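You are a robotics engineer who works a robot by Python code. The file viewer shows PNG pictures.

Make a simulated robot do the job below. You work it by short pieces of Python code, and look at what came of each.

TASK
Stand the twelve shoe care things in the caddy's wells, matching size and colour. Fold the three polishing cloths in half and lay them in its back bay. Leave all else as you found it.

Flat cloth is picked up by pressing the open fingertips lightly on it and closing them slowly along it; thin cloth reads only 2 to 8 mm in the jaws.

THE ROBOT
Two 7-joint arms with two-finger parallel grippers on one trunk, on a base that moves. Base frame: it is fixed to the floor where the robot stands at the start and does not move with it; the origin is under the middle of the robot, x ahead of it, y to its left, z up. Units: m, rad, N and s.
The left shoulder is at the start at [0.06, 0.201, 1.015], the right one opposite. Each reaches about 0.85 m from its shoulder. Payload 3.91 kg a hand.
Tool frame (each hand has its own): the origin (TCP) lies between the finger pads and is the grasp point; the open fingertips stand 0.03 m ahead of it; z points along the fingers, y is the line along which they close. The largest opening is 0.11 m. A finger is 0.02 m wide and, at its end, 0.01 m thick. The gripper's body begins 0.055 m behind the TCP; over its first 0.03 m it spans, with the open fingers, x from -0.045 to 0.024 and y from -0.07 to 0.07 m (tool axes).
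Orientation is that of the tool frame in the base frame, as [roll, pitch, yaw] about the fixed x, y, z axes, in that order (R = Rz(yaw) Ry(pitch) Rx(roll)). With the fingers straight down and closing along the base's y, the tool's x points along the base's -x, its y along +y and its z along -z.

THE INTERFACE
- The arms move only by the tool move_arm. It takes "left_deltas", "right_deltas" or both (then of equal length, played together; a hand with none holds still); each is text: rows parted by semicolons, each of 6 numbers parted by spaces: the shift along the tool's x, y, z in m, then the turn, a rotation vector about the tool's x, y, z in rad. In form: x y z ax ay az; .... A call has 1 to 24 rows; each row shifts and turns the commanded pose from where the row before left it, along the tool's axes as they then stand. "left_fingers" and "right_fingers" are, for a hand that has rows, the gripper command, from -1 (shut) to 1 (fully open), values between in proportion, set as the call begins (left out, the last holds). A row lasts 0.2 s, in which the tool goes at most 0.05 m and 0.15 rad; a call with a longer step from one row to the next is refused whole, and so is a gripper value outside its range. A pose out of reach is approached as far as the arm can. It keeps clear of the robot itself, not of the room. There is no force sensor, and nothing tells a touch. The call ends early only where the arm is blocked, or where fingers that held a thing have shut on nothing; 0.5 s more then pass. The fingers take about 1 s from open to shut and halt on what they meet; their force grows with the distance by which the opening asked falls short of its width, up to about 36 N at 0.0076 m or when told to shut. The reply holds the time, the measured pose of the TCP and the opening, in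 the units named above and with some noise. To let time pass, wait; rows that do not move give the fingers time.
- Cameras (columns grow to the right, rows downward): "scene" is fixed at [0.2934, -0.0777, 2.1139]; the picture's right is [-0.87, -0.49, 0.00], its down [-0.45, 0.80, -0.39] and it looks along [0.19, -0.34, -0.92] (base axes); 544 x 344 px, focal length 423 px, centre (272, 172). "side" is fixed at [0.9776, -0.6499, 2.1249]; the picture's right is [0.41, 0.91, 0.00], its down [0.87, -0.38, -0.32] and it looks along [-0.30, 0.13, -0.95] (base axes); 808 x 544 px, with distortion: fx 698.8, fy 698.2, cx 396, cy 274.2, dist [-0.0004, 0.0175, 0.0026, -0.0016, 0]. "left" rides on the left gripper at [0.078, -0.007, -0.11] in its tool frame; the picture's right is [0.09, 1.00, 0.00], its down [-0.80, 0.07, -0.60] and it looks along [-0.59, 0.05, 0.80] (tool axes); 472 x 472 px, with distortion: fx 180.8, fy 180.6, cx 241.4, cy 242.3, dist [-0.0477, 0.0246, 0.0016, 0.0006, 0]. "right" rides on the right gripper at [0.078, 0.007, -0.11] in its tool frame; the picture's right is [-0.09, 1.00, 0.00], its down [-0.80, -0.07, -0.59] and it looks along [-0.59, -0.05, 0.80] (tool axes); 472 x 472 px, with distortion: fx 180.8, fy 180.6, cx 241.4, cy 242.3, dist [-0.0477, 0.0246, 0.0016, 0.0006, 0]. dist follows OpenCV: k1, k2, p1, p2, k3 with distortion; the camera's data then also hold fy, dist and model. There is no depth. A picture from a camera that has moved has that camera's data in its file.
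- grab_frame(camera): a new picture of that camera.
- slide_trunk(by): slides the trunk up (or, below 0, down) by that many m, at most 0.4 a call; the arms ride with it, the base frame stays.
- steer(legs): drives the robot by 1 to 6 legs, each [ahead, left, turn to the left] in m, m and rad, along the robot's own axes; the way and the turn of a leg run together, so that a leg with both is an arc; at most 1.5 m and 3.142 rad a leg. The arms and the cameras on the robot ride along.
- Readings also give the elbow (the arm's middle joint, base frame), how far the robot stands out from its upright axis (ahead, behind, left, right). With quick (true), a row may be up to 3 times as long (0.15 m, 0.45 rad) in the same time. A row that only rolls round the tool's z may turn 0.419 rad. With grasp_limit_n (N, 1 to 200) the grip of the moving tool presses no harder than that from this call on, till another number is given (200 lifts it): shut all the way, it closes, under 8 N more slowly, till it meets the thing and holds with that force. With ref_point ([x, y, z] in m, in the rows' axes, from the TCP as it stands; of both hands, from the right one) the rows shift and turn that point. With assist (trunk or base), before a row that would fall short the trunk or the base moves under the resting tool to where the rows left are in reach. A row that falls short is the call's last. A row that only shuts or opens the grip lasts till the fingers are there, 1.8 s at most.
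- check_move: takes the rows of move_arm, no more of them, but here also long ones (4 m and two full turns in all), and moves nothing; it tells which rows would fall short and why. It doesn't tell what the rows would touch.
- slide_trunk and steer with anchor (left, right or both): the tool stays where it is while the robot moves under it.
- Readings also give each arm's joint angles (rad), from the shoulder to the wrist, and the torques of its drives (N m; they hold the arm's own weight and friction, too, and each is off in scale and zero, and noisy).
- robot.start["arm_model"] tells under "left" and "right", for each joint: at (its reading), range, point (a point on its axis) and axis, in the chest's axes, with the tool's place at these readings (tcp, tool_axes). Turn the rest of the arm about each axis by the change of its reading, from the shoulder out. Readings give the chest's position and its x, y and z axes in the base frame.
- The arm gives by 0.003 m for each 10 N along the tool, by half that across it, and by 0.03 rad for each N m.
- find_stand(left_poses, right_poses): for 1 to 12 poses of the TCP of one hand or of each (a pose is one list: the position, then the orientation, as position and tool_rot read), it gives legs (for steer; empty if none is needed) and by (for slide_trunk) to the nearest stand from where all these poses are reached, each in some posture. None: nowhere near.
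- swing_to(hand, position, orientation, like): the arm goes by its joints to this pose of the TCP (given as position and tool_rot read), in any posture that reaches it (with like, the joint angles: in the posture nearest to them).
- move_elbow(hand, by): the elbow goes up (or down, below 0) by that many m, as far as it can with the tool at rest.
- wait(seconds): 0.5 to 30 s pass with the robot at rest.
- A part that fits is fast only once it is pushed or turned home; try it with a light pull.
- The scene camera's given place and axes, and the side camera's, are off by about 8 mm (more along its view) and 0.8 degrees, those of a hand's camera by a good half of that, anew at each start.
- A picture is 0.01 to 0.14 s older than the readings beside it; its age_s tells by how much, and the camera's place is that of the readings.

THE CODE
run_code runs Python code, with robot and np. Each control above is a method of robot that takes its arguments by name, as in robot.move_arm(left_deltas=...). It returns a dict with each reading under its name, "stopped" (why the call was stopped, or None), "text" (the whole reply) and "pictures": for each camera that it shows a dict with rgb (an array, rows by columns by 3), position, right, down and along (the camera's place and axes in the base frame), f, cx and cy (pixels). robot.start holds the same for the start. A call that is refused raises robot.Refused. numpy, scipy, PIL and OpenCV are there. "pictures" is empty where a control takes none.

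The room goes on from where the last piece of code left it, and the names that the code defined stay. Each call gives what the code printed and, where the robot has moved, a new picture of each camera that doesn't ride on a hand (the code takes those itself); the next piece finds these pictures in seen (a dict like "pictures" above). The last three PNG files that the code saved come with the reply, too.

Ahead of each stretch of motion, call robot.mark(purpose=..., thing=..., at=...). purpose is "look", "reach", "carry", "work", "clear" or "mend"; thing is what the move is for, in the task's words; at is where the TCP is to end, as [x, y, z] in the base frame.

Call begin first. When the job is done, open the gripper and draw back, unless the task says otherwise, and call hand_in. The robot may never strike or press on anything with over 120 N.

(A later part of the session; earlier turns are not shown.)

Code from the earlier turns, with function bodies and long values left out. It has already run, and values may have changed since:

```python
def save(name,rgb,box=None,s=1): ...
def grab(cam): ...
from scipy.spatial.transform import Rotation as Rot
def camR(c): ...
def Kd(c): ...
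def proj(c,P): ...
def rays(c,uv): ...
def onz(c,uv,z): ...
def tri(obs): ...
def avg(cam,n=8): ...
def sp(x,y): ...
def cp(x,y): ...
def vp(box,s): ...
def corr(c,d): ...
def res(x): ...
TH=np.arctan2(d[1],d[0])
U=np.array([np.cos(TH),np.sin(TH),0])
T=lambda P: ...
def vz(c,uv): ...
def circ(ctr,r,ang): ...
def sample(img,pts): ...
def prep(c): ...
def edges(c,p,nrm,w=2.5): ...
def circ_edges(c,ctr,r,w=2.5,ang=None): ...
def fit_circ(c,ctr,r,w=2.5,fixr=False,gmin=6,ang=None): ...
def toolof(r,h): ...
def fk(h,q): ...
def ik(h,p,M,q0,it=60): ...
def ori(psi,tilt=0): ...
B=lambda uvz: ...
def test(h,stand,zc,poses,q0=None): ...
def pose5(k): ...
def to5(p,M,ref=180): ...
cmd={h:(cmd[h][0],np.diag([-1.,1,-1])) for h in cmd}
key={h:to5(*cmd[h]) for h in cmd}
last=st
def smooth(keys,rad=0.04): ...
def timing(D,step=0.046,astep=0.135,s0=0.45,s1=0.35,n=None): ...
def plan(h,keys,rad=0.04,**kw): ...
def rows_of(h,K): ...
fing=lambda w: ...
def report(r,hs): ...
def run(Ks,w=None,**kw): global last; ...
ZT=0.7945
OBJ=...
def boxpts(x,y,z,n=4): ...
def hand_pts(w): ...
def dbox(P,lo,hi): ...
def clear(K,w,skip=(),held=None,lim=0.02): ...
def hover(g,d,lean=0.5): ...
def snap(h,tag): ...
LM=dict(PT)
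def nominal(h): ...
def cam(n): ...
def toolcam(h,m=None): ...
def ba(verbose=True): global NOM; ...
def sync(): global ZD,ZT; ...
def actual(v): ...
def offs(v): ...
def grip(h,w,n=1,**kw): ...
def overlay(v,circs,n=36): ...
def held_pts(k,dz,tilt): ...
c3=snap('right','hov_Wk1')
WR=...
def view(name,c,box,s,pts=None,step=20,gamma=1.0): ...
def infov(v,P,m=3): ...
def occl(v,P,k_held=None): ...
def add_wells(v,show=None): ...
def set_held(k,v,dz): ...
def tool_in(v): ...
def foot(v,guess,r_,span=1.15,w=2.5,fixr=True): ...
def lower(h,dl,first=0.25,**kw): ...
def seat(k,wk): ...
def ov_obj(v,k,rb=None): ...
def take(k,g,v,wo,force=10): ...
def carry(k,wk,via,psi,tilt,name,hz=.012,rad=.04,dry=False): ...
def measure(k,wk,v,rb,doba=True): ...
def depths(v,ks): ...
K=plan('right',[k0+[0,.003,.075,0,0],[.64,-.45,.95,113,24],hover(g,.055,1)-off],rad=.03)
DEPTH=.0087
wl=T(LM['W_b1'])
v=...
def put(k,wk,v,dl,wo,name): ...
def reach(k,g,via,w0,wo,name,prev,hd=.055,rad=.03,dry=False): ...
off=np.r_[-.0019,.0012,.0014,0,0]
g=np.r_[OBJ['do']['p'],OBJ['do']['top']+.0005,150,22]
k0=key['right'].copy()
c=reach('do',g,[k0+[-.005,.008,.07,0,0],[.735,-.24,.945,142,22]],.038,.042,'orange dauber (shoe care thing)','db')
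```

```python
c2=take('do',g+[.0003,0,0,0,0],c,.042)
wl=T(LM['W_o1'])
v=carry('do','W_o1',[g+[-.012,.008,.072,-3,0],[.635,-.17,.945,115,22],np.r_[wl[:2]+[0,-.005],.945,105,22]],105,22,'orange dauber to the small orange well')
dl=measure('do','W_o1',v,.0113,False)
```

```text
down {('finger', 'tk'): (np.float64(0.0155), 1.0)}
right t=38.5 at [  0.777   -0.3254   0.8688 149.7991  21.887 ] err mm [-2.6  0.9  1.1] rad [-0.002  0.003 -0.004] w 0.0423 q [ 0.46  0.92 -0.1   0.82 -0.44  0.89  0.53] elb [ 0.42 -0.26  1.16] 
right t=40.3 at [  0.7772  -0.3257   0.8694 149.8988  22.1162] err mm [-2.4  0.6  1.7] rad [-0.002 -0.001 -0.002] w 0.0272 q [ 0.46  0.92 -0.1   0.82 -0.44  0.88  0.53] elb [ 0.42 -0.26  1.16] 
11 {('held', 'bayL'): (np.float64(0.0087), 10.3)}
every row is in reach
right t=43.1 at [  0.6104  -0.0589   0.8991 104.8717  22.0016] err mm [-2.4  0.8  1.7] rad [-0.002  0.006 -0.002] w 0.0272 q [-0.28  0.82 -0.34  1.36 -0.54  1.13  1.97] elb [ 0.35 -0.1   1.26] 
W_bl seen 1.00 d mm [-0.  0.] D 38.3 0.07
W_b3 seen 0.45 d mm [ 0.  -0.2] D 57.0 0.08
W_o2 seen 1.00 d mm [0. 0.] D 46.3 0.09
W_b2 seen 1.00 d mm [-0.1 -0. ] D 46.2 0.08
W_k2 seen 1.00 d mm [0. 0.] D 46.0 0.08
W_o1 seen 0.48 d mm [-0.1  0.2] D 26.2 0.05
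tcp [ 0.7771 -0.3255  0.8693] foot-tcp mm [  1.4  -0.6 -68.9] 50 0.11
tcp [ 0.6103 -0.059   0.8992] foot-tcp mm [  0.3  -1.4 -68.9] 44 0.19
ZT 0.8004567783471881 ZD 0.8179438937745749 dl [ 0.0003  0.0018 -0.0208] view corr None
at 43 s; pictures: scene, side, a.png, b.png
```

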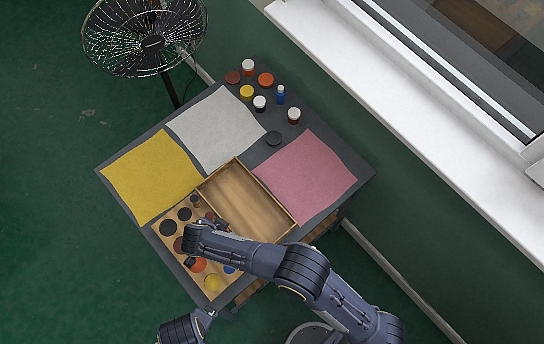

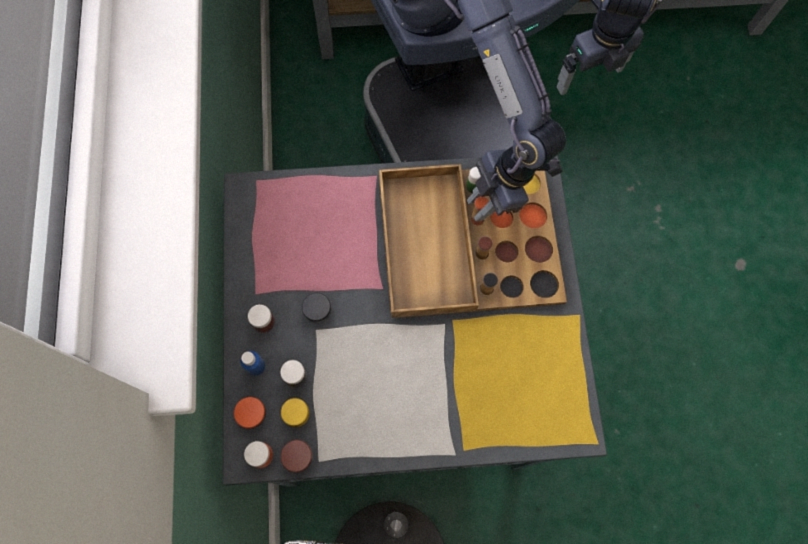

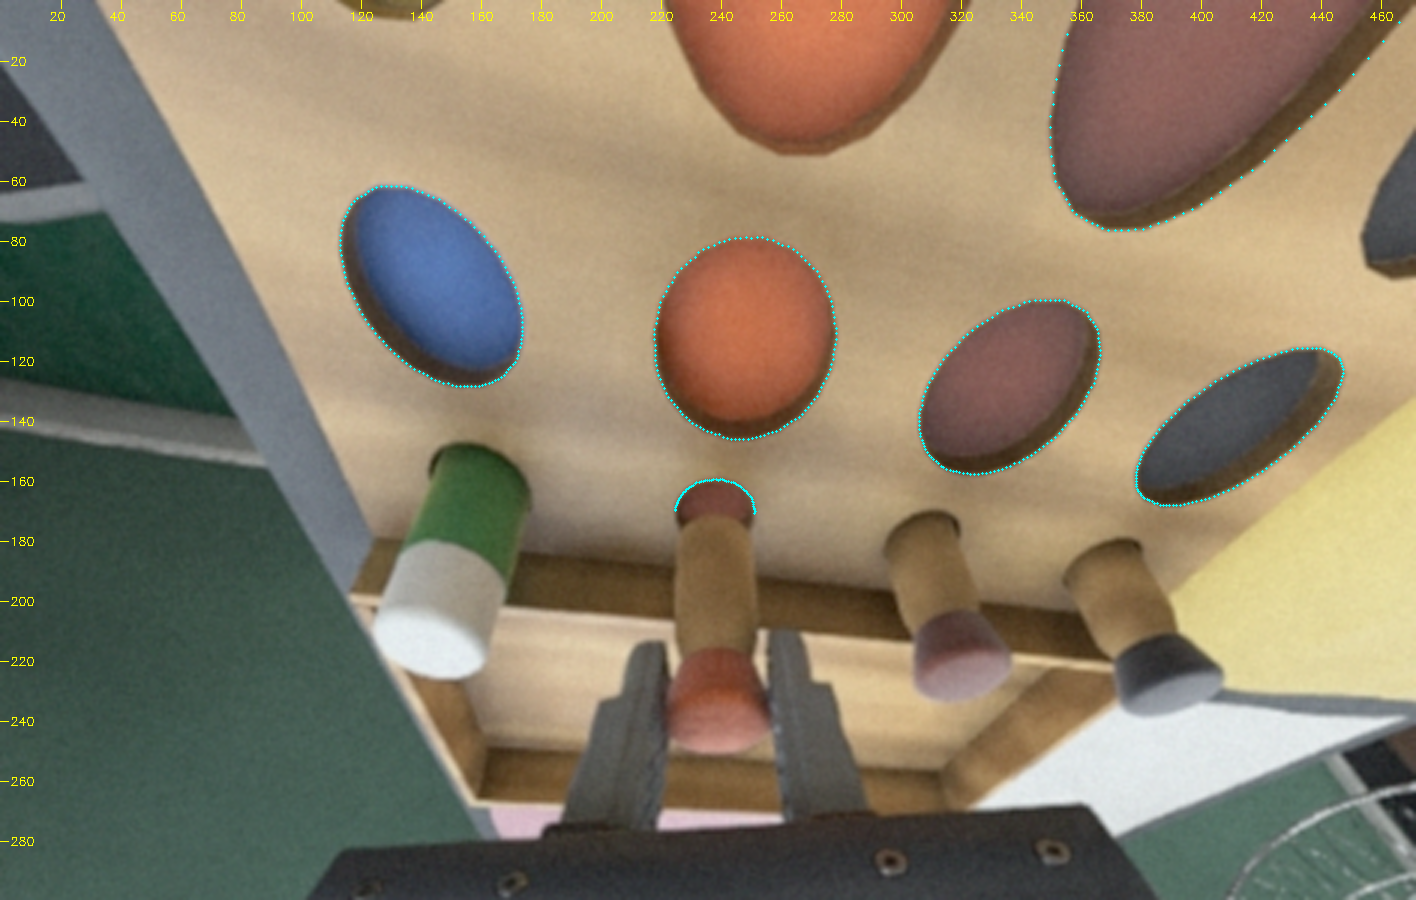

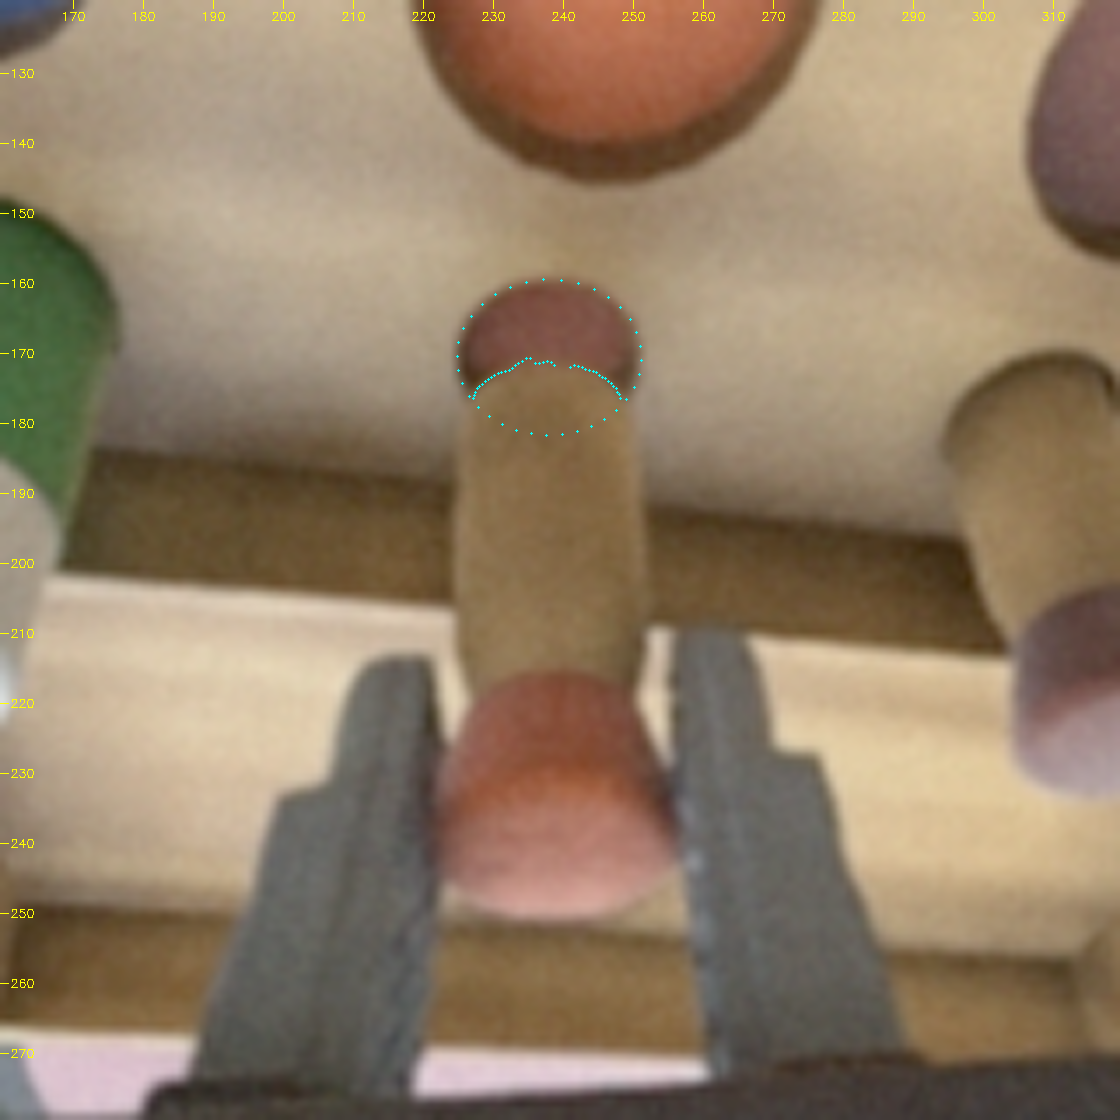

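```python
put('do','W_o1',v,[.0003,.0012,-.0208],.038,'orange dauber')
k0=key['right'].copy()
K=plan('right',[k0+[-.003,.010,.072,0,0],[.70,-.28,.95,150,8]],rad=.03)
print(clear(np.r_[[k0],K[:1]]+off,.038,['do']),clear(K[1:]+off,.05),clear(K[4:]+off,.075))
robot.mark(purpose='reach',thing='black polish tin (shoe care thing)',at=B([*OBJ['tk']['p'],ZT+.043]).tolist())
r=run({'right':K[:]},{'right':.05})
def leg_to(u,v,hd):
    x,y,a=last['robot x, y, heading']; a=np.arctan2(last['chest axes'][0][1],last['chest axes'][0][0]); P=B([u,v,0])[:2]-[x,y]; th=(np.radians(hd)+TH-a+np.pi)%(2*np.pi)-np.pi
    P=Rot.from_euler('z',-a).as_matrix()[:2,:2]@P
    Vm=np.array([[np.sin(th),-(1-np.cos(th))],[1-np.cos(th),np.sin(th)]])/th if abs(th)>1e-6 else np.eye(2)
    return [*np.linalg.solve(Vm,P).round(4).tolist(),round(float(th),4)]
def where():
    x,y,a=last['robot x, y, heading']; print('base',T([x,y,0]),np.degrees(a-TH),'chest',T(last['chest position']),np.degrees(np.arctan2(last['chest axes'][0][1],last['chest axes'][0][0])-TH),last['stands out'])
where(); print(leg_to(.165,-.19,65))
print(robot.find_stand(right_poses=[[*B([1.043,-.506,.86]),*Rot.from_matrix(ori(150,20)).as_euler('xyz')],[*B([.61,-.008,.88]),*Rot.from_matrix(ori(100,20)).as_euler('xyz')]])['text'])
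```

```text
right t=44.2 at [  0.6102  -0.0578   0.8787 104.8717  22.0016] err mm [-2.9  0.7  2.1] rad [-0.002  0.006 -0.002] w 0.0272 q [-0.27  0.85 -0.35  1.38 -0.54  1.09  1.99] elb [ 0.36 -0.1   1.25] 
push mm [-0.5 -0.   0.4]
right t=45.0 at [  0.6112  -0.0576   0.8788 104.8288  22.0016] err mm [-1.9  0.9  2.2] rad [-0.002  0.008 -0.003] w 0.0382 q [-0.27  0.85 -0.35  1.37 -0.54  1.09  1.99] elb [ 0.36 -0.1   1.25] 
{('finger', 'bayL'): (np.float64(0.0099), 0.0)} {} {}
right t=47.4 at [  0.6976  -0.2797   0.9511 150.1325   7.6776] err mm [-2.4  0.3  1.1] rad [0.006 0.003 0.002] w 0.0502 q [ 0.37  0.69 -0.09  1.   -0.33  1.2   0.5 ] elb [ 0.37 -0.25  1.23] 
base [0.0006 0.0003 0.    ] 19.871704793839335 chest [ 0.0024 -0.0003  1.015 ] 20.100887911891665 [0.61, 0.29, 0.3, 0.55]
[-0.0078, -0.2579, 0.7836]
legs: None
by: None
at 47 s; pictures: scene, side, in.png
```

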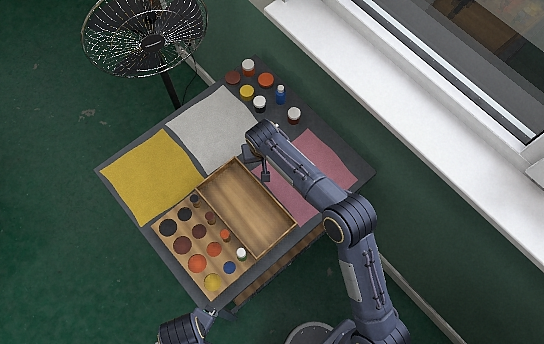

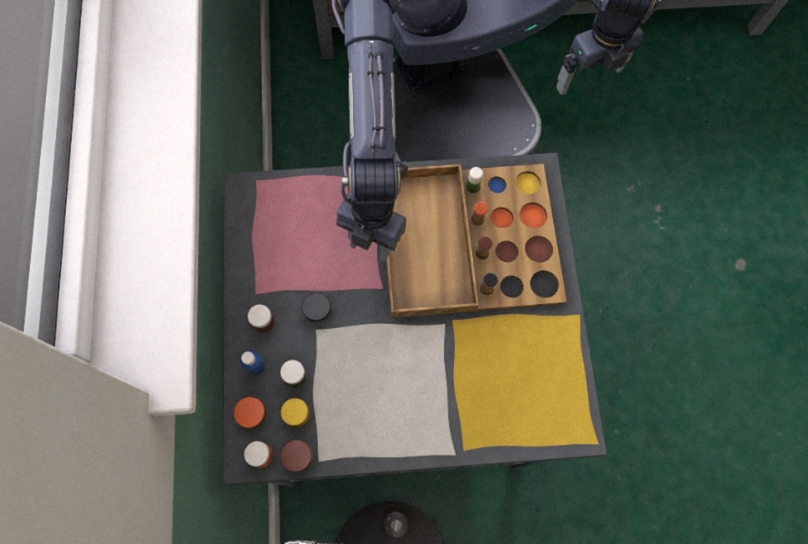

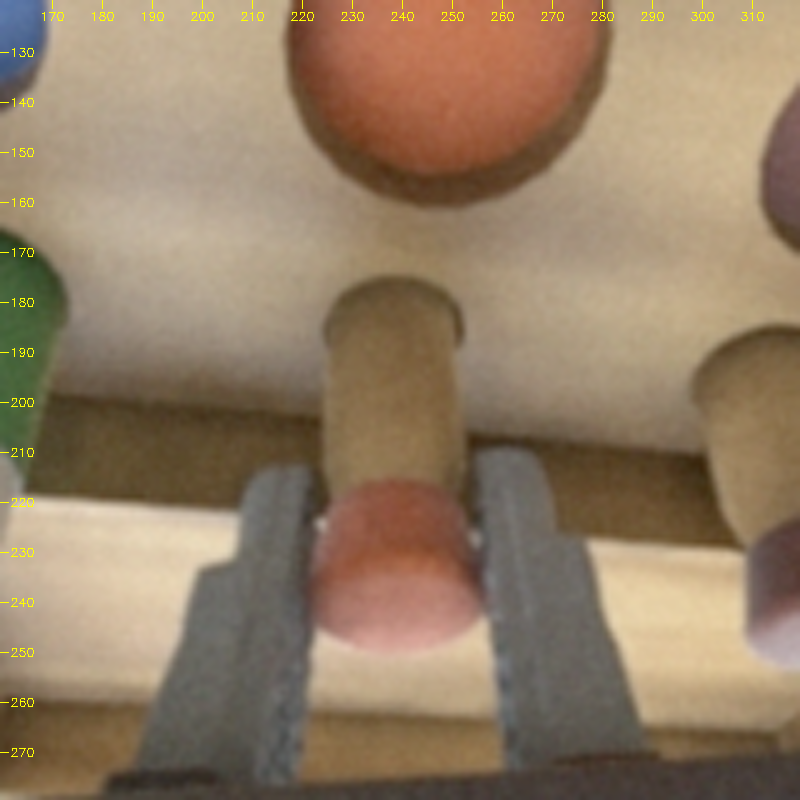

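```python
P6=lambda k:[*B(k[:3]).tolist(),*Rot.from_matrix(ori(k[3],k[4])).as_euler('xyz').tolist()]
for ps in([[1.043,-.506,.86,150,20]],[[1.043,-.506,.86,157,32]],[[1.043,-.506,.86,157,40]],[[.97,-.52,.84,130,20]],[[.88,-.51,.88,120,12],[.537,-.008,.89,120,12]]):
    r=robot.find_stand(right_poses=[P6(np.array(k)) for k in ps]); print(ps,r['text'].replace('\n',' '))
q=np.array(last['right_joint angles'])
q=test('right',(.165,-.19,65),1.015,[('mid',(.70,-.28,.95),150,8),('tk',(.773,-.392,.843),170,0),('Wk3',(.758,.059,.852),170,0),('jb',(.789,-.498,.86),115,12),('Wb2',(.685,-.007,.87),100,12),('jk',(.90,-.44,.86),150,0),('bl',(.876,-.514,.88),120,14),('Wbl',(.537,-.009,.89),120,14),('ty',(.971,-.44,.845),160,10),('Wy',(.535,.056,.855),140,10),('to',(.965,-.523,.84),135,20),('to+',(.95,-.51,.90),135,20),('Wo3',(.61,.057,.85),120,20),('jo',(1.035,-.503,.86),155,32),('jo+',(1.01,-.49,.91),155,32),('Wo2',(.61,-.008,.87),100,32),('tb',(1.043,-.437,.84),162,26),('Wb3',(.684,.058,.85),120,26)],q)
```

```text
[[1.043, -0.506, 0.86, 150, 20]] legs: None by: None
[[1.043, -0.506, 0.86, 157, 32]] legs: [[0.075, -0.3, 0.0], [0.0, 0.0, 0.524]] by: 0.1
[[1.043, -0.506, 0.86, 157, 40]] legs: [[0.075, -0.3, 0.0], [0.0, 0.0, 0.524]] by: 0.1
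[[0.97, -0.52, 0.84, 130, 20]] legs: [[0.075, -0.3, 0.0], [0.0, 0.0, 0.524]] by: 0.1
[[0.88, -0.51, 0.88, 120, 12], [0.537, -0.008, 0.89, 120, 12]] legs: [[0.075, -0.3, 0.0]] by: 0.0
mid    err 0.0000 q [ 0.63 -0.17 -0.51  2.06 -0.4   0.82  0.73] sh [ 0.37 -0.22  1.02] elb [ 0.43 -0.3   1.34] wr [ 0.675 -0.266  1.153]
tk     err 0.0000 q [ 1.02  0.43 -0.68  1.67  0.38  0.81 -0.52] sh [ 0.37 -0.22  1.02] elb [ 0.6  -0.25  1.26] wr [ 0.773 -0.392  1.048]
Wk3    err 0.0001 q [ 0.01  0.72 -0.69  1.48  0.17  0.89  0.68] sh [ 0.37 -0.22  1.02] elb [ 0.55 -0.06  1.25] wr [0.758 0.059 1.057]
jb     err 0.0000 q [ 1.09  0.52 -0.86  1.54  0.52  0.75  0.22] sh [ 0.37 -0.22  1.02] elb [ 0.62 -0.25  1.24] wr [ 0.771 -0.459  1.061]
Wb2    err 0.0000 q [-0.48  0.86 -1.29  1.81  0.42  0.91  1.71] sh [ 0.37 -0.22  1.02] elb [ 0.44 -0.    1.26] wr [0.678 0.035 1.071]
jk     err 0.0000 q [ 1.2   0.74 -0.68  0.98  0.51  1.2  -0.11] sh [ 0.37 -0.22  1.02] elb [ 0.66 -0.27  1.18] wr [ 0.9   -0.44   1.065]
bl     err 0.0000 q [ 1.17  0.67 -0.84  1.16  0.54  0.94  0.27] sh [ 0.37 -0.22  1.02] elb [ 0.65 -0.26  1.2 ] wr [ 0.851 -0.471  1.079]
Wbl    err 0.0000 q [-1.08  0.87 -1.44  2.18  0.41  0.83  1.64] sh [ 0.37 -0.22  1.02] elb [ 0.3  -0.05  1.3 ] wr [0.512 0.034 1.089]
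ty     err 0.0000 q [ 1.27  0.85 -0.54  0.76  0.45  1.09 -0.17] sh [ 0.37 -0.22  1.02] elb [ 0.68 -0.28  1.14] wr [ 0.938 -0.428  1.047]
Wy     err 0.0000 q [-0.87  0.8  -1.07  2.07  0.27  0.66  1.58] sh [ 0.37 -0.22  1.02] elb [ 0.35 -0.04  1.3 ] wr [0.508 0.079 1.057]
to     err 0.0001 q [ 1.38  0.85 -0.5   0.79  0.34  0.88  0.23] sh [ 0.37 -0.22  1.02] elb [ 0.67 -0.31  1.14] wr [ 0.915 -0.473  1.033]
to+    err 0.0001 q [ 1.32  0.7  -0.53  0.9   0.31  0.92  0.23] sh [ 0.37 -0.22  1.02] elb [ 0.65 -0.29  1.19] wr [ 0.9   -0.46   1.093]
Wo3    err 0.0000 q [-0.61  0.86 -0.97  1.83  0.03  0.83  2.01] sh [ 0.37 -0.22  1.02] elb [ 0.4  -0.    1.27] wr [0.575 0.118 1.043]
jo     err 0.0000 q [ 1.54  0.87  0.04  0.68 -0.1   0.69  0.09] sh [ 0.37 -0.22  1.02] elb [ 0.66 -0.35  1.13] wr [ 0.937 -0.457  1.034]
jo+    err 0.0002 q [ 1.54  0.68  0.04  0.88 -0.1   0.67  0.1 ] sh [ 0.37 -0.22  1.02] elb [ 0.64 -0.34  1.19] wr [ 0.911 -0.444  1.084]
Wo2    err 0.0000 q [-0.41  0.7  -0.73  1.86 -0.33  1.09  2.56] sh [ 0.37 -0.22  1.02] elb [ 0.46 -0.04  1.29] wr [0.591 0.099 1.044]
tb     err 0.0000 q [ 1.51  0.9   0.22  0.65 -0.3   0.8   0.11] sh [ 0.37 -0.22  1.02] elb [ 0.67 -0.34  1.12] wr [ 0.958 -0.409  1.024]
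Wb3    err 0.0001 q [-0.15  0.74 -0.47  1.63 -0.53  1.02  2.32] sh [ 0.37 -0.22  1.02] elb [ 0.52 -0.04  1.26] wr [0.639 0.136 1.034]
at 47 s; pictures: scene, side
```

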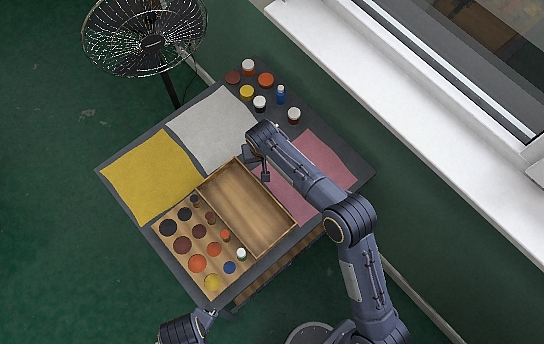

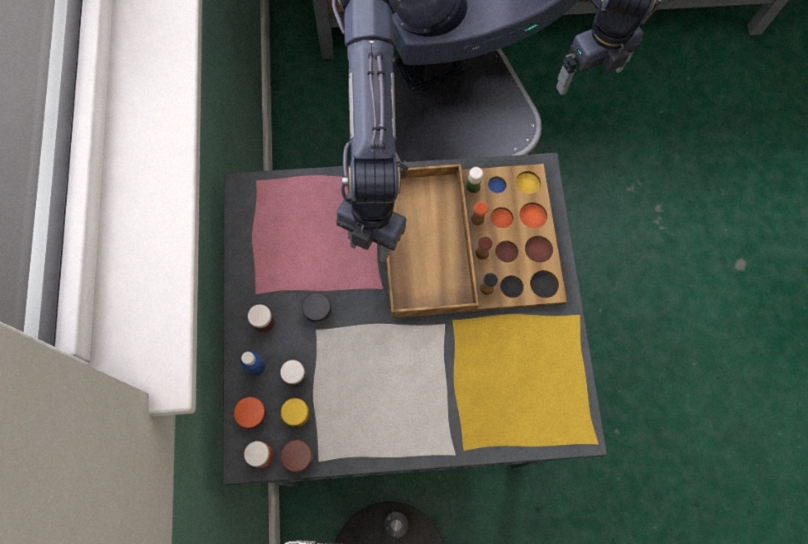

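```python
leg=leg_to(.165,-.225,58); print(leg)
robot.mark(purpose='reach',thing='the far shoe care things: drive closer',at=B(key['right'][:3]).tolist())
r=robot.steer(legs=[leg],anchor='right'); last=r; print(r['text']); where(); report(r,['right'])
```

```text
[-0.0146, -0.2837, 0.6615]
clock: 53.7
left_position: [0.4296, 0.006, 1.0372]
left_tool_rot: [3.14, 0.0, -2.478]
left_gripper_width: 0.11
left_joint angles: [-0.665, 0.592, -0.084, 1.431, -0.251, 1.326, 0.677]
left_joint torques: [-2.82, -8.3, 1.5, -6.44, 0.01, 0.03, -0.01]
left_elbow: [0.125, 0.01, 1.318]
right_position: [0.559, -0.5003, 0.9518]
right_tool_rot: [-3.14, 0.136, 2.271]
right_gripper_width: 0.0502
right_joint angles: [0.497, -0.103, -0.297, 2.056, -0.478, 0.873, 0.988]
right_joint torques: [-1.32, -7.05, 0.93, -4.71, -0.05, -0.13, 0.0]
right_elbow: [0.285, -0.486, 1.336]
trunk travel left (down, up): [-0.459, 0.131]
robot x, y, heading: [0.0778, -0.2658, 0.666]
stands out: [0.5, 0.29, 0.3, 0.52]
chest position: [0.0783, -0.2667, 1.0147]
chest axes: [[0.7889, 0.6146, -0.0012], [-0.6146, 0.7889, 0.0009], [0.0015, 0.0, 1.0]]
base [ 0.1644 -0.2229  0.    ] 58.25987706760449 chest [ 0.1652 -0.2235  1.0147] 58.021598432382085 [0.5, 0.29, 0.3, 0.52]
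right t=53.7 at [  0.6969  -0.2777   0.9518 150.2072   7.7922] err mm [-3.1  2.3  1.8] rad [0.    0.004 0.004] w 0.0502 q [ 0.5  -0.1  -0.3   2.06 -0.48  0.87  0.99] elb [ 0.43 -0.36  1.34]
at 54 s; pictures: scene, side
```

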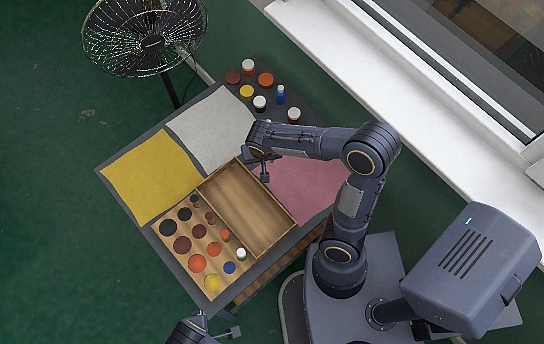

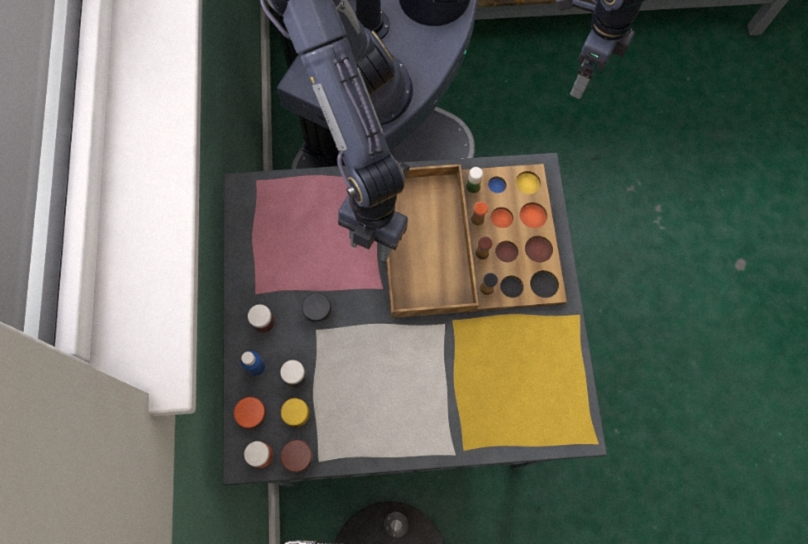

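```python
def reanchor(h,ref):
    v=dict(grab(h)); v['hand']=h; p,M=actual(v); p2,M2=toolof(last,h)
    cmd[h]=((p+p2)/2,Rot.from_matrix([M,M,M2]).mean().as_matrix()); key[h]=to5(*cmd[h],ref); print(h,key[h])
reanchor('right',150); reanchor('left',240); off=np.zeros(5)
g=np.r_[OBJ['tk']['p'],ZT+.0425,170,0]
KR=plan('right',[[.765,-.38,.925,168,1],hover(g,.045)],rad=.03,step=.03,astep=.07)
KL=plan('left',[[.17,.22,1.037,key['left'][3],0]]); n=max(len(KR),len(KL))
KR=plan('right',[[.765,-.38,.925,168,1],hover(g,.045)],rad=.03,n=n); KL=plan('left',[[.17,.22,1.037,key['left'][3],0]],n=n)
print(n,clear(KR,.072),clear(np.array([KR[-1],g]),.072,['tk']))
print(robot.check_move(right_deltas=rows_of('right',KR),left_deltas=rows_of('left',KL))['text'])
robot.mark(purpose='reach',thing='black polish tin (shoe care thing)',at=B(g[:3]).tolist())
r=run({'right':KR,'left':KL},{'right':.072})
c=snap('right','hov_tk'); print(offs(c))
view('a.png',c,(120,70,370,280),5,np.concatenate([ov_obj(c,n) for n in OBJ if infov(cam(c),B([*OBJ[n]['p'],OBJ[n]['top']]),20)[0]]+[proj(cam(c),[LM[k] for k in('p2','p3','w4','b_fr')])]),10,gamma=.6)
```

```text
right [  0.6968  -0.2776   0.9518 150.1888   7.8122]
left [  0.4015   0.1533   1.0371 238.0447  -0.0581]
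8 {} {}
every row is in reach
right t=56.4 at [  0.7744  -0.392    0.8883 170.1011   0.1146] err mm [0.8 0.5 0.3] rad [-0.002 -0.002  0.002] w 0.0722 q [ 0.82  0.28 -0.52  1.7   0.06  0.86 -0.14] elb [ 0.55 -0.32  1.3 ] 
left t=56.4 at [  0.1686   0.2196   1.0376 238.0073   0.1146] err mm [-1.4 -0.4  0.6] rad [ 0.001 -0.001 -0.001] w 0.11 q [-0.37  0.09 -0.23  1.85 -0.34  1.27  0.25] elb [-0.05  0.01  1.34] 
[0.0007 0.0006 0.0003]
at 56 s; pictures: scene, side, a.png
```

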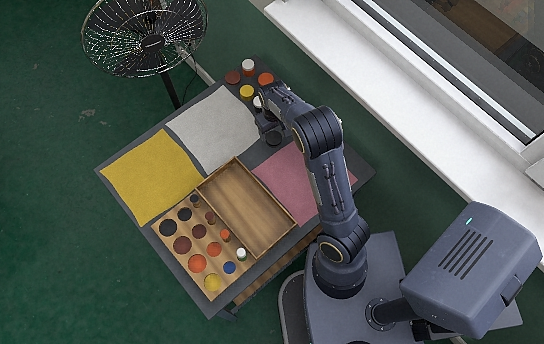

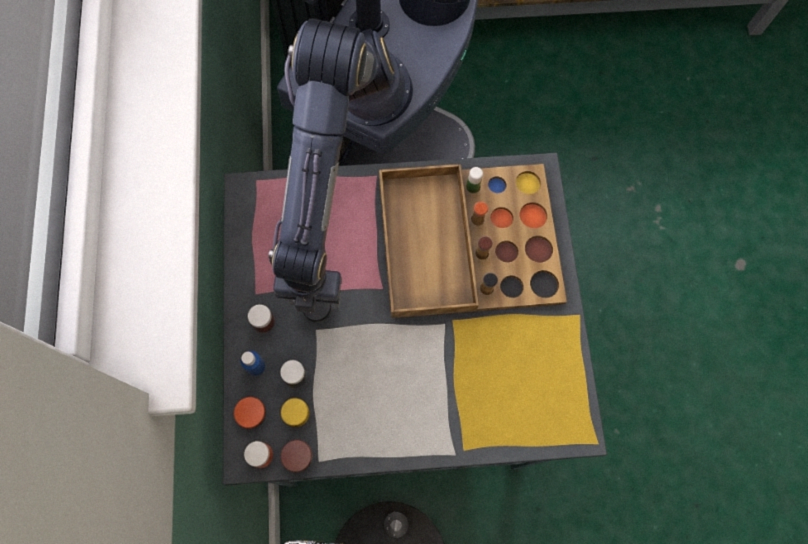

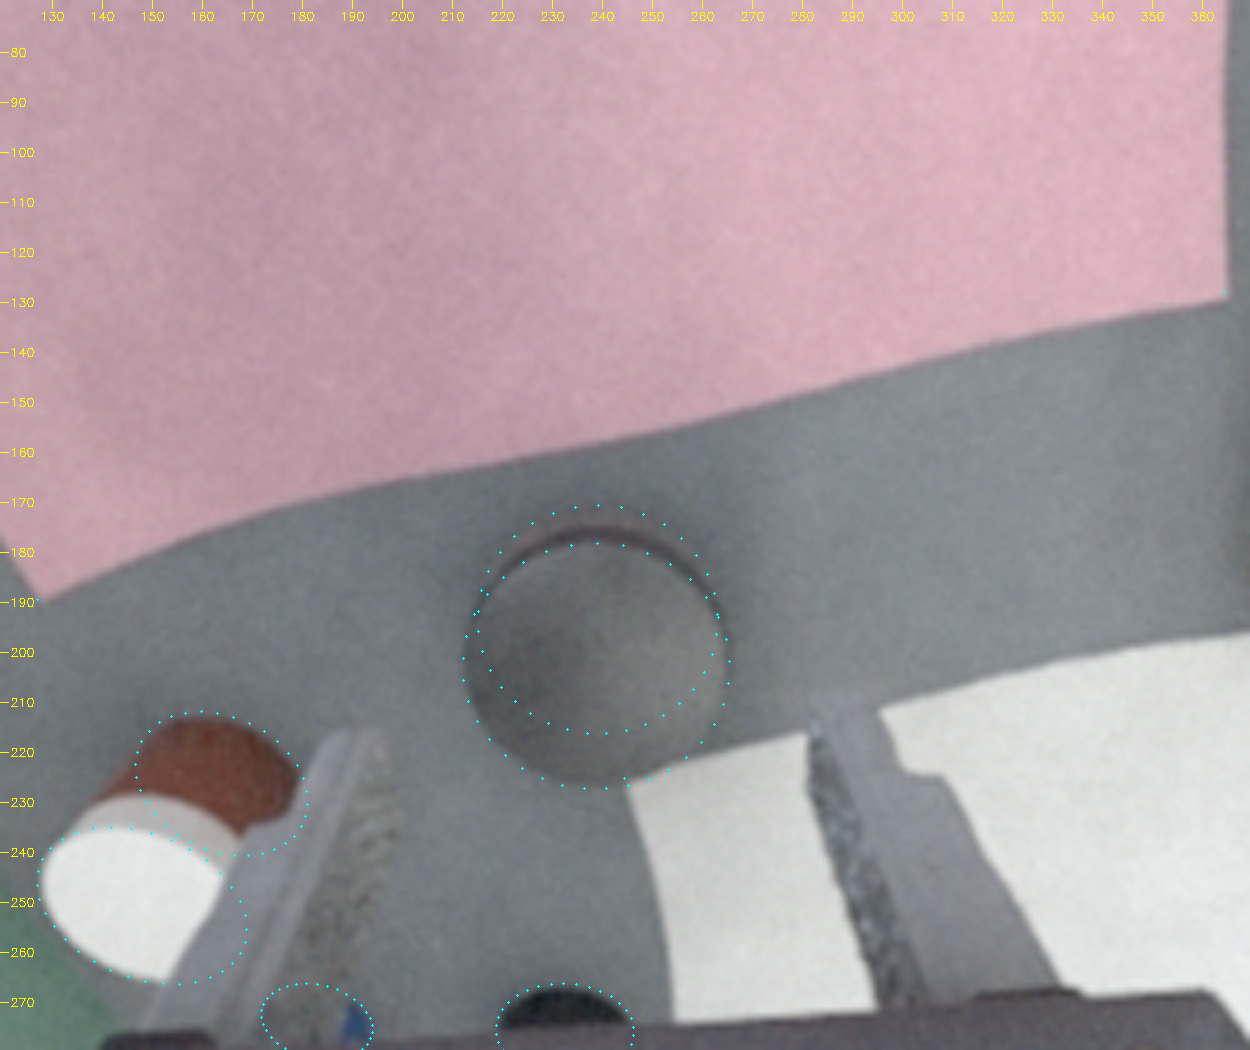

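```python
off=np.r_[.0005,.0005,.0003,0,0]
c2=take('tk',g,c,.072,12)
wl=T(LM['W_k3'])
v=carry('tk','W_k3',[g+[0,.003,.09,0,0],[.765,-.12,.945,170,0],np.r_[wl[:2]+[0,-.002],.94,170,0]],170,0,'black polish tin to the large black well',hz=.014,rad=.05)
def lid(v,k,ax=0.,w=2.0):
    "centre of the held thing's top, from its front and back arcs"
    cc=cam(v); cc['_sp']=prep(v); p,M=tool_in(v); o=OBJ[k]; hx=M[:,0]*[1,1,0]; hx/=np.linalg.norm(hx); a0=np.arctan2(hx[1],hx[0])
    gs=p+[0,0,o['H']-o['dz']]-ax*hx; ang=np.r_[a0+np.linspace(-1,1,40),a0+np.pi+np.linspace(-.8,.8,40)]
    f_,r_,e,m=fit_circ(cc,gs,o['r'],w,gmin=3,ang=ang); return p,f_,r_,e,m
def measure2(k,wk,v,ax=0.,doba=False):
    pts=add_wells(v)
    if doba: ba(False); sync()
    c2=OBJ[k]['cheld']; OBJ[k]['dz']=tool_in(c2)[0][2]-ZT
    for vv in(c2,v):
        p,f_,r_,e,m=lid(vv,k,ax); print('tcp',T(p),'lid-tcp mm',np.round(1000*T(f_-p),1),'D %.1f'%(2000*r_),len(e),round(m,2))
    dl=T(LM[wk]-f_)+[0,0,OBJ[k]['H']-DEPTH+.0003]; print('dl',dl)
    view('a.png',v,(0,0,472,300),3,pts,20,gamma=.8); view('b.png',v,(160,120,320,280),7,np.r_[e,overlay(v,[(T(LM[wk]),WR[wk])])],10,gamma=.7)
    return dl
dl=measure2('tk','W_k3',v)
```

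```text
down {}
right t=57.5 at [  0.7731  -0.3923   0.8429 170.1011   0.1146] err mm [ 0.3  0.8 -0.4] rad [-0.002 -0.002  0.002] w 0.0722 q [ 0.87  0.37 -0.5   1.73  0.12  0.74 -0.2 ] elb [ 0.57 -0.32  1.28] 
right t=59.5 at [  0.7737  -0.3923   0.8436 170.2157  -0.2292] err mm [0.9 0.9 0.3] rad [0.001 0.004 0.004] w 0.055 q [ 0.87  0.37 -0.5   1.72  0.13  0.75 -0.2 ] elb [ 0.57 -0.32  1.28] 
14 {}
every row is in reach
right t=63.0 at [  0.7576   0.0584   0.8743 170.2158  -0.1146] err mm [ 0.2  0.9 -0.2] rad [0.001 0.002 0.004] w 0.055 q [ 0.08  0.75 -0.28  1.29 -0.17  1.03  0.99] elb [ 0.57 -0.14  1.24] 
W_b3 seen 1.00 d mm [0.2 0.5] D 57.1 0.09
W_o2 seen 0.51 d mm [0.3 0.5] D 46.2 0.06
W_b2 seen 1.00 d mm [0.1 0.4] D 46.2 0.08
W_k2 seen 0.53 d mm [0.3 0.5] D 46.2 0.09
tcp [ 0.7735 -0.3921  0.8433] lid-tcp mm [  0.1  -0.4 -17.1] D 54.0 72 0.16
tcp [0.7574 0.0586 0.8742] lid-tcp mm [ -0.   -0.2 -17.1] D 54.2 68 0.14
dl [ 0.0004 -0.0004 -0.0217]
at 63 s; pictures: scene, side, a.png, b.png
```

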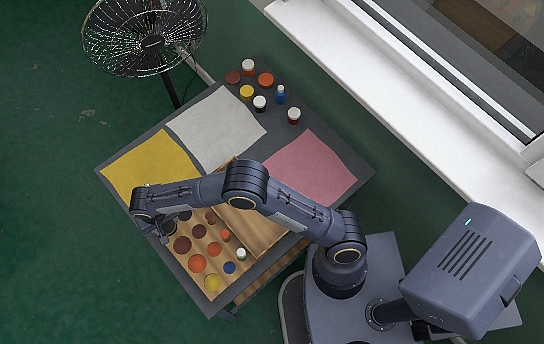

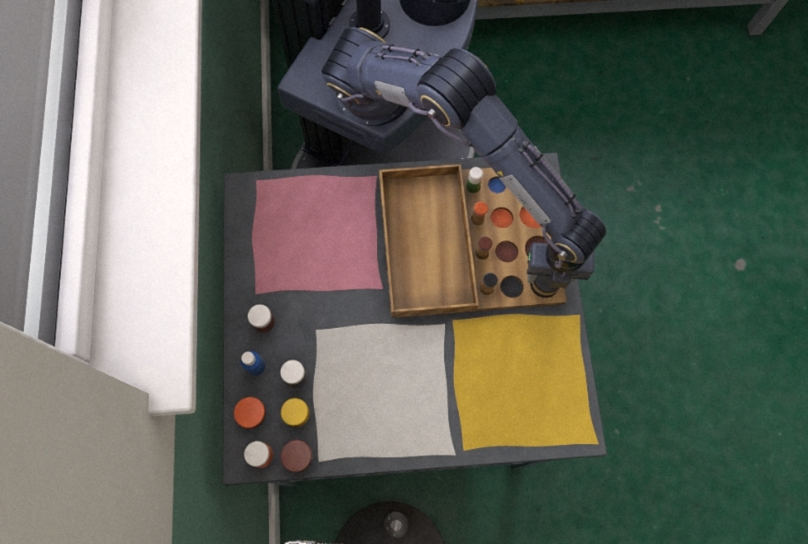

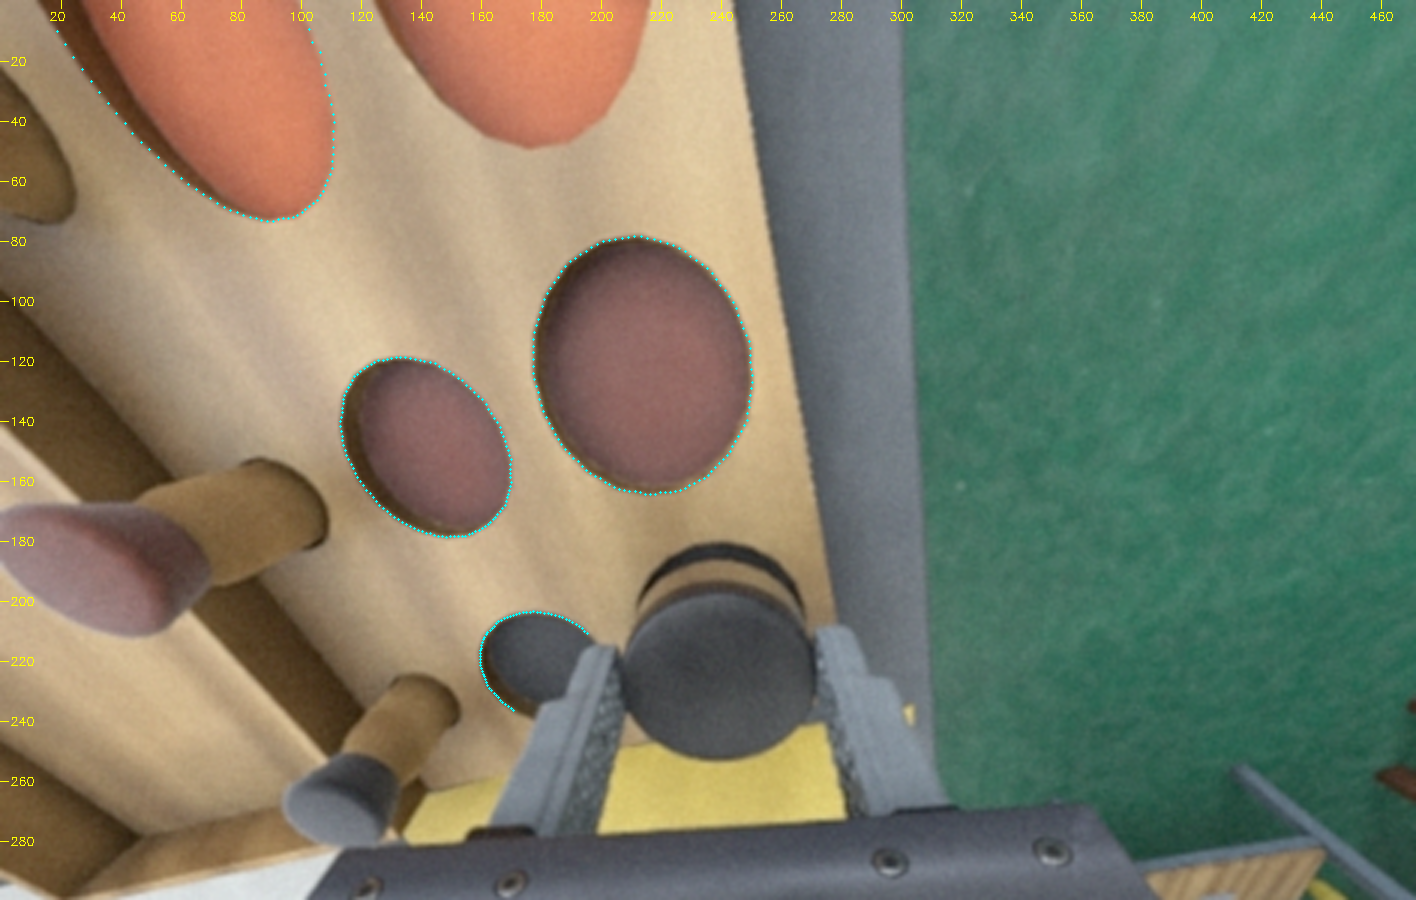

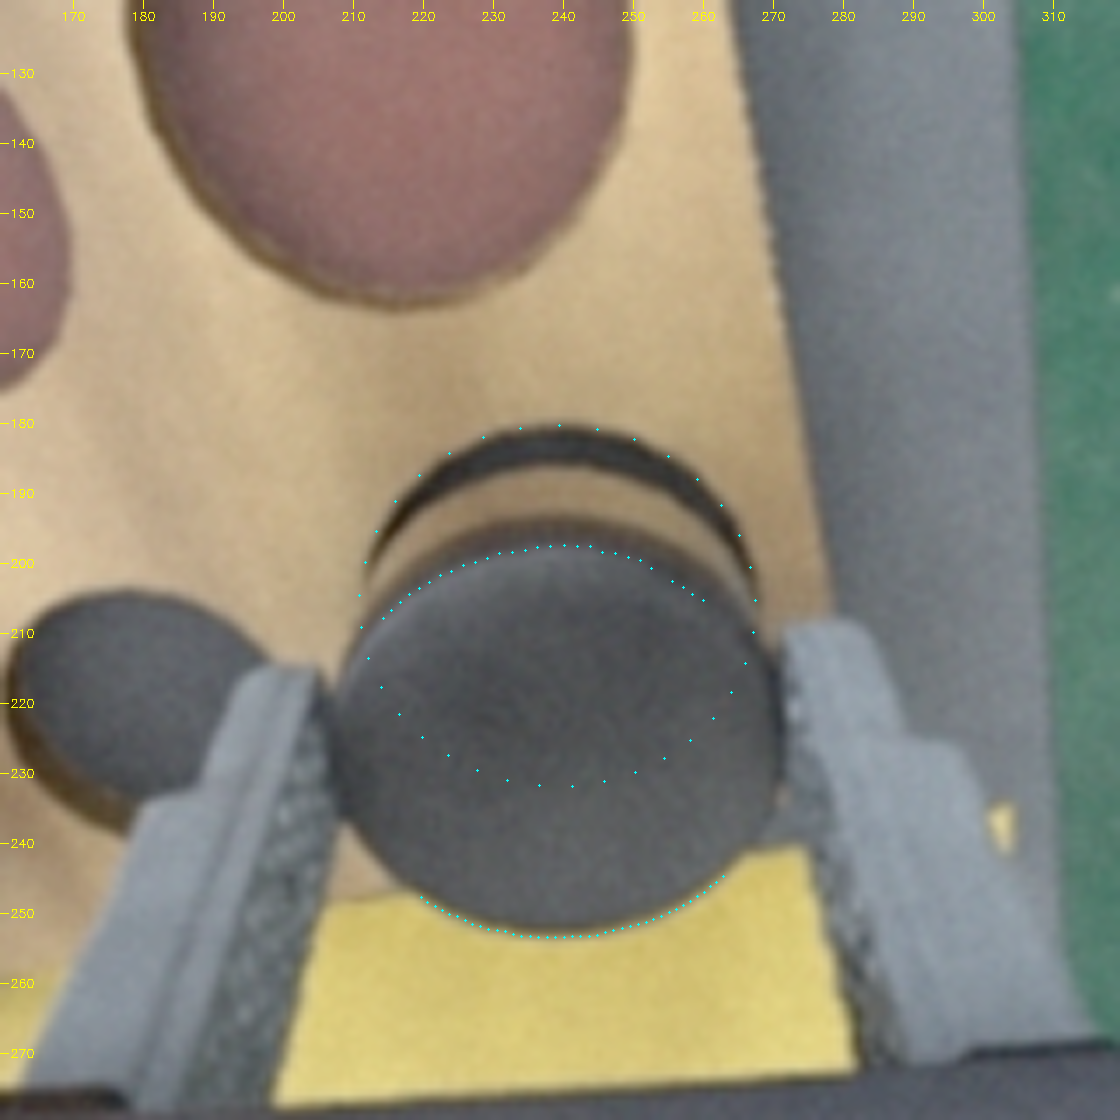

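```python
put('tk','W_k3',v,[.0005,0,-.0217],.066,'black polish tin')
hxv=lambda psi: np.array([np.cos(np.radians(psi)),np.sin(np.radians(psi))])
def gpose(k,dz,psi,tilt,zc):
    "grasp key: the fingers' middle crosses the thing's axis zc above the table"
    ax=(dz-zc)*np.tan(np.radians(tilt)); OBJ[k]['ax']=ax; return np.r_[OBJ[k]['p']+ax*hxv(psi),ZT+dz,psi,tilt]
def carry(k,wk,via,psi,tilt,name,hz=.012,rad=.04,dry=False,zt=.945):
    dz=OBJ[k]['dz']; ax=OBJ[k].get('ax',0); wl=T(LM[wk])[:2]+ax*hxv(psi); k0=key['right'].copy(); hv=np.r_[wl,ZD+hz+dz,psi,tilt]
    K=plan('right',[np.array(x,float)-off for x in via]+[np.r_[wl+[0,-.002],zt,psi,tilt]-off,hv-off],rad=rad)
    hp=held_pts(k,dz,tilt)-ax*ori(0,tilt).T@U
    cl=clear(np.r_[[k0],K]+off,2*OBJ[k]['r'],[k],hp); cl2=clear(hv-[0,0,hz+DEPTH,0,0],2*OBJ[k]['r']+.011,[k]); print(len(K),cl,'seated',cl2)
    t=robot.check_move(right_deltas=rows_of('right',K[:24]))['text']; print(t)
    if dry: return
    assert t.startswith('every row') and min([x[0] for c_ in(cl,cl2) for x in c_.values()]+[1])>.0025
    robot.mark(purpose='carry',thing=name,at=B(hv[:3]-[0,0,hz+DEPTH]).tolist())
    run({'right':K}); v=snap('right','hov_'+wk); set_held(k,v,dz); OBJ[k]['p']=OBJ[k]['p']-ax*hxv(psi); return v
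g=gpose('jb',.060,115,14,.042); k0=key['right'].copy()
c=reach('jb',g,[k0+[0,0,.085,0,0],[.775,-.40,.94,122,13]],.066,.062,'brown jar (shoe care thing)','tk',hd=.045,rad=.04)
```

```text
right t=64.2 at [  0.7585   0.057    0.8527 170.2157  -0.2292] err mm [ 0.6 -0.5 -0.1] rad [0.001 0.004 0.004] w 0.055 q [ 0.09  0.78 -0.28  1.3  -0.16  0.98  0.98] elb [ 0.58 -0.13  1.23] 
push mm [ 0.4 -1.3  0.1]
right t=64.8 at [  0.7585   0.0568   0.8528 170.2162  -0.2292] err mm [ 0.6 -0.7 -0. ] rad [-0.001  0.004  0.004] w 0.066 q [ 0.09  0.78 -0.28  1.3  -0.16  0.98  0.98] elb [ 0.58 -0.13  1.23] 
15 {} {} {}
every row is in reach
right t=68.6 at [  0.7832  -0.4847   0.9055 115.1192  13.9229] err mm [ 0.7 -0.2  0.3] rad [ 0.002 -0.001  0.002] w 0.0631 q [ 0.75  0.29 -0.78  1.68  0.01  0.72  0.72] elb [ 0.55 -0.31  1.3 ] 
[ 0.0005 -0.0002  0.0003]
at 69 s; pictures: scene, side, in.png, a.png
```

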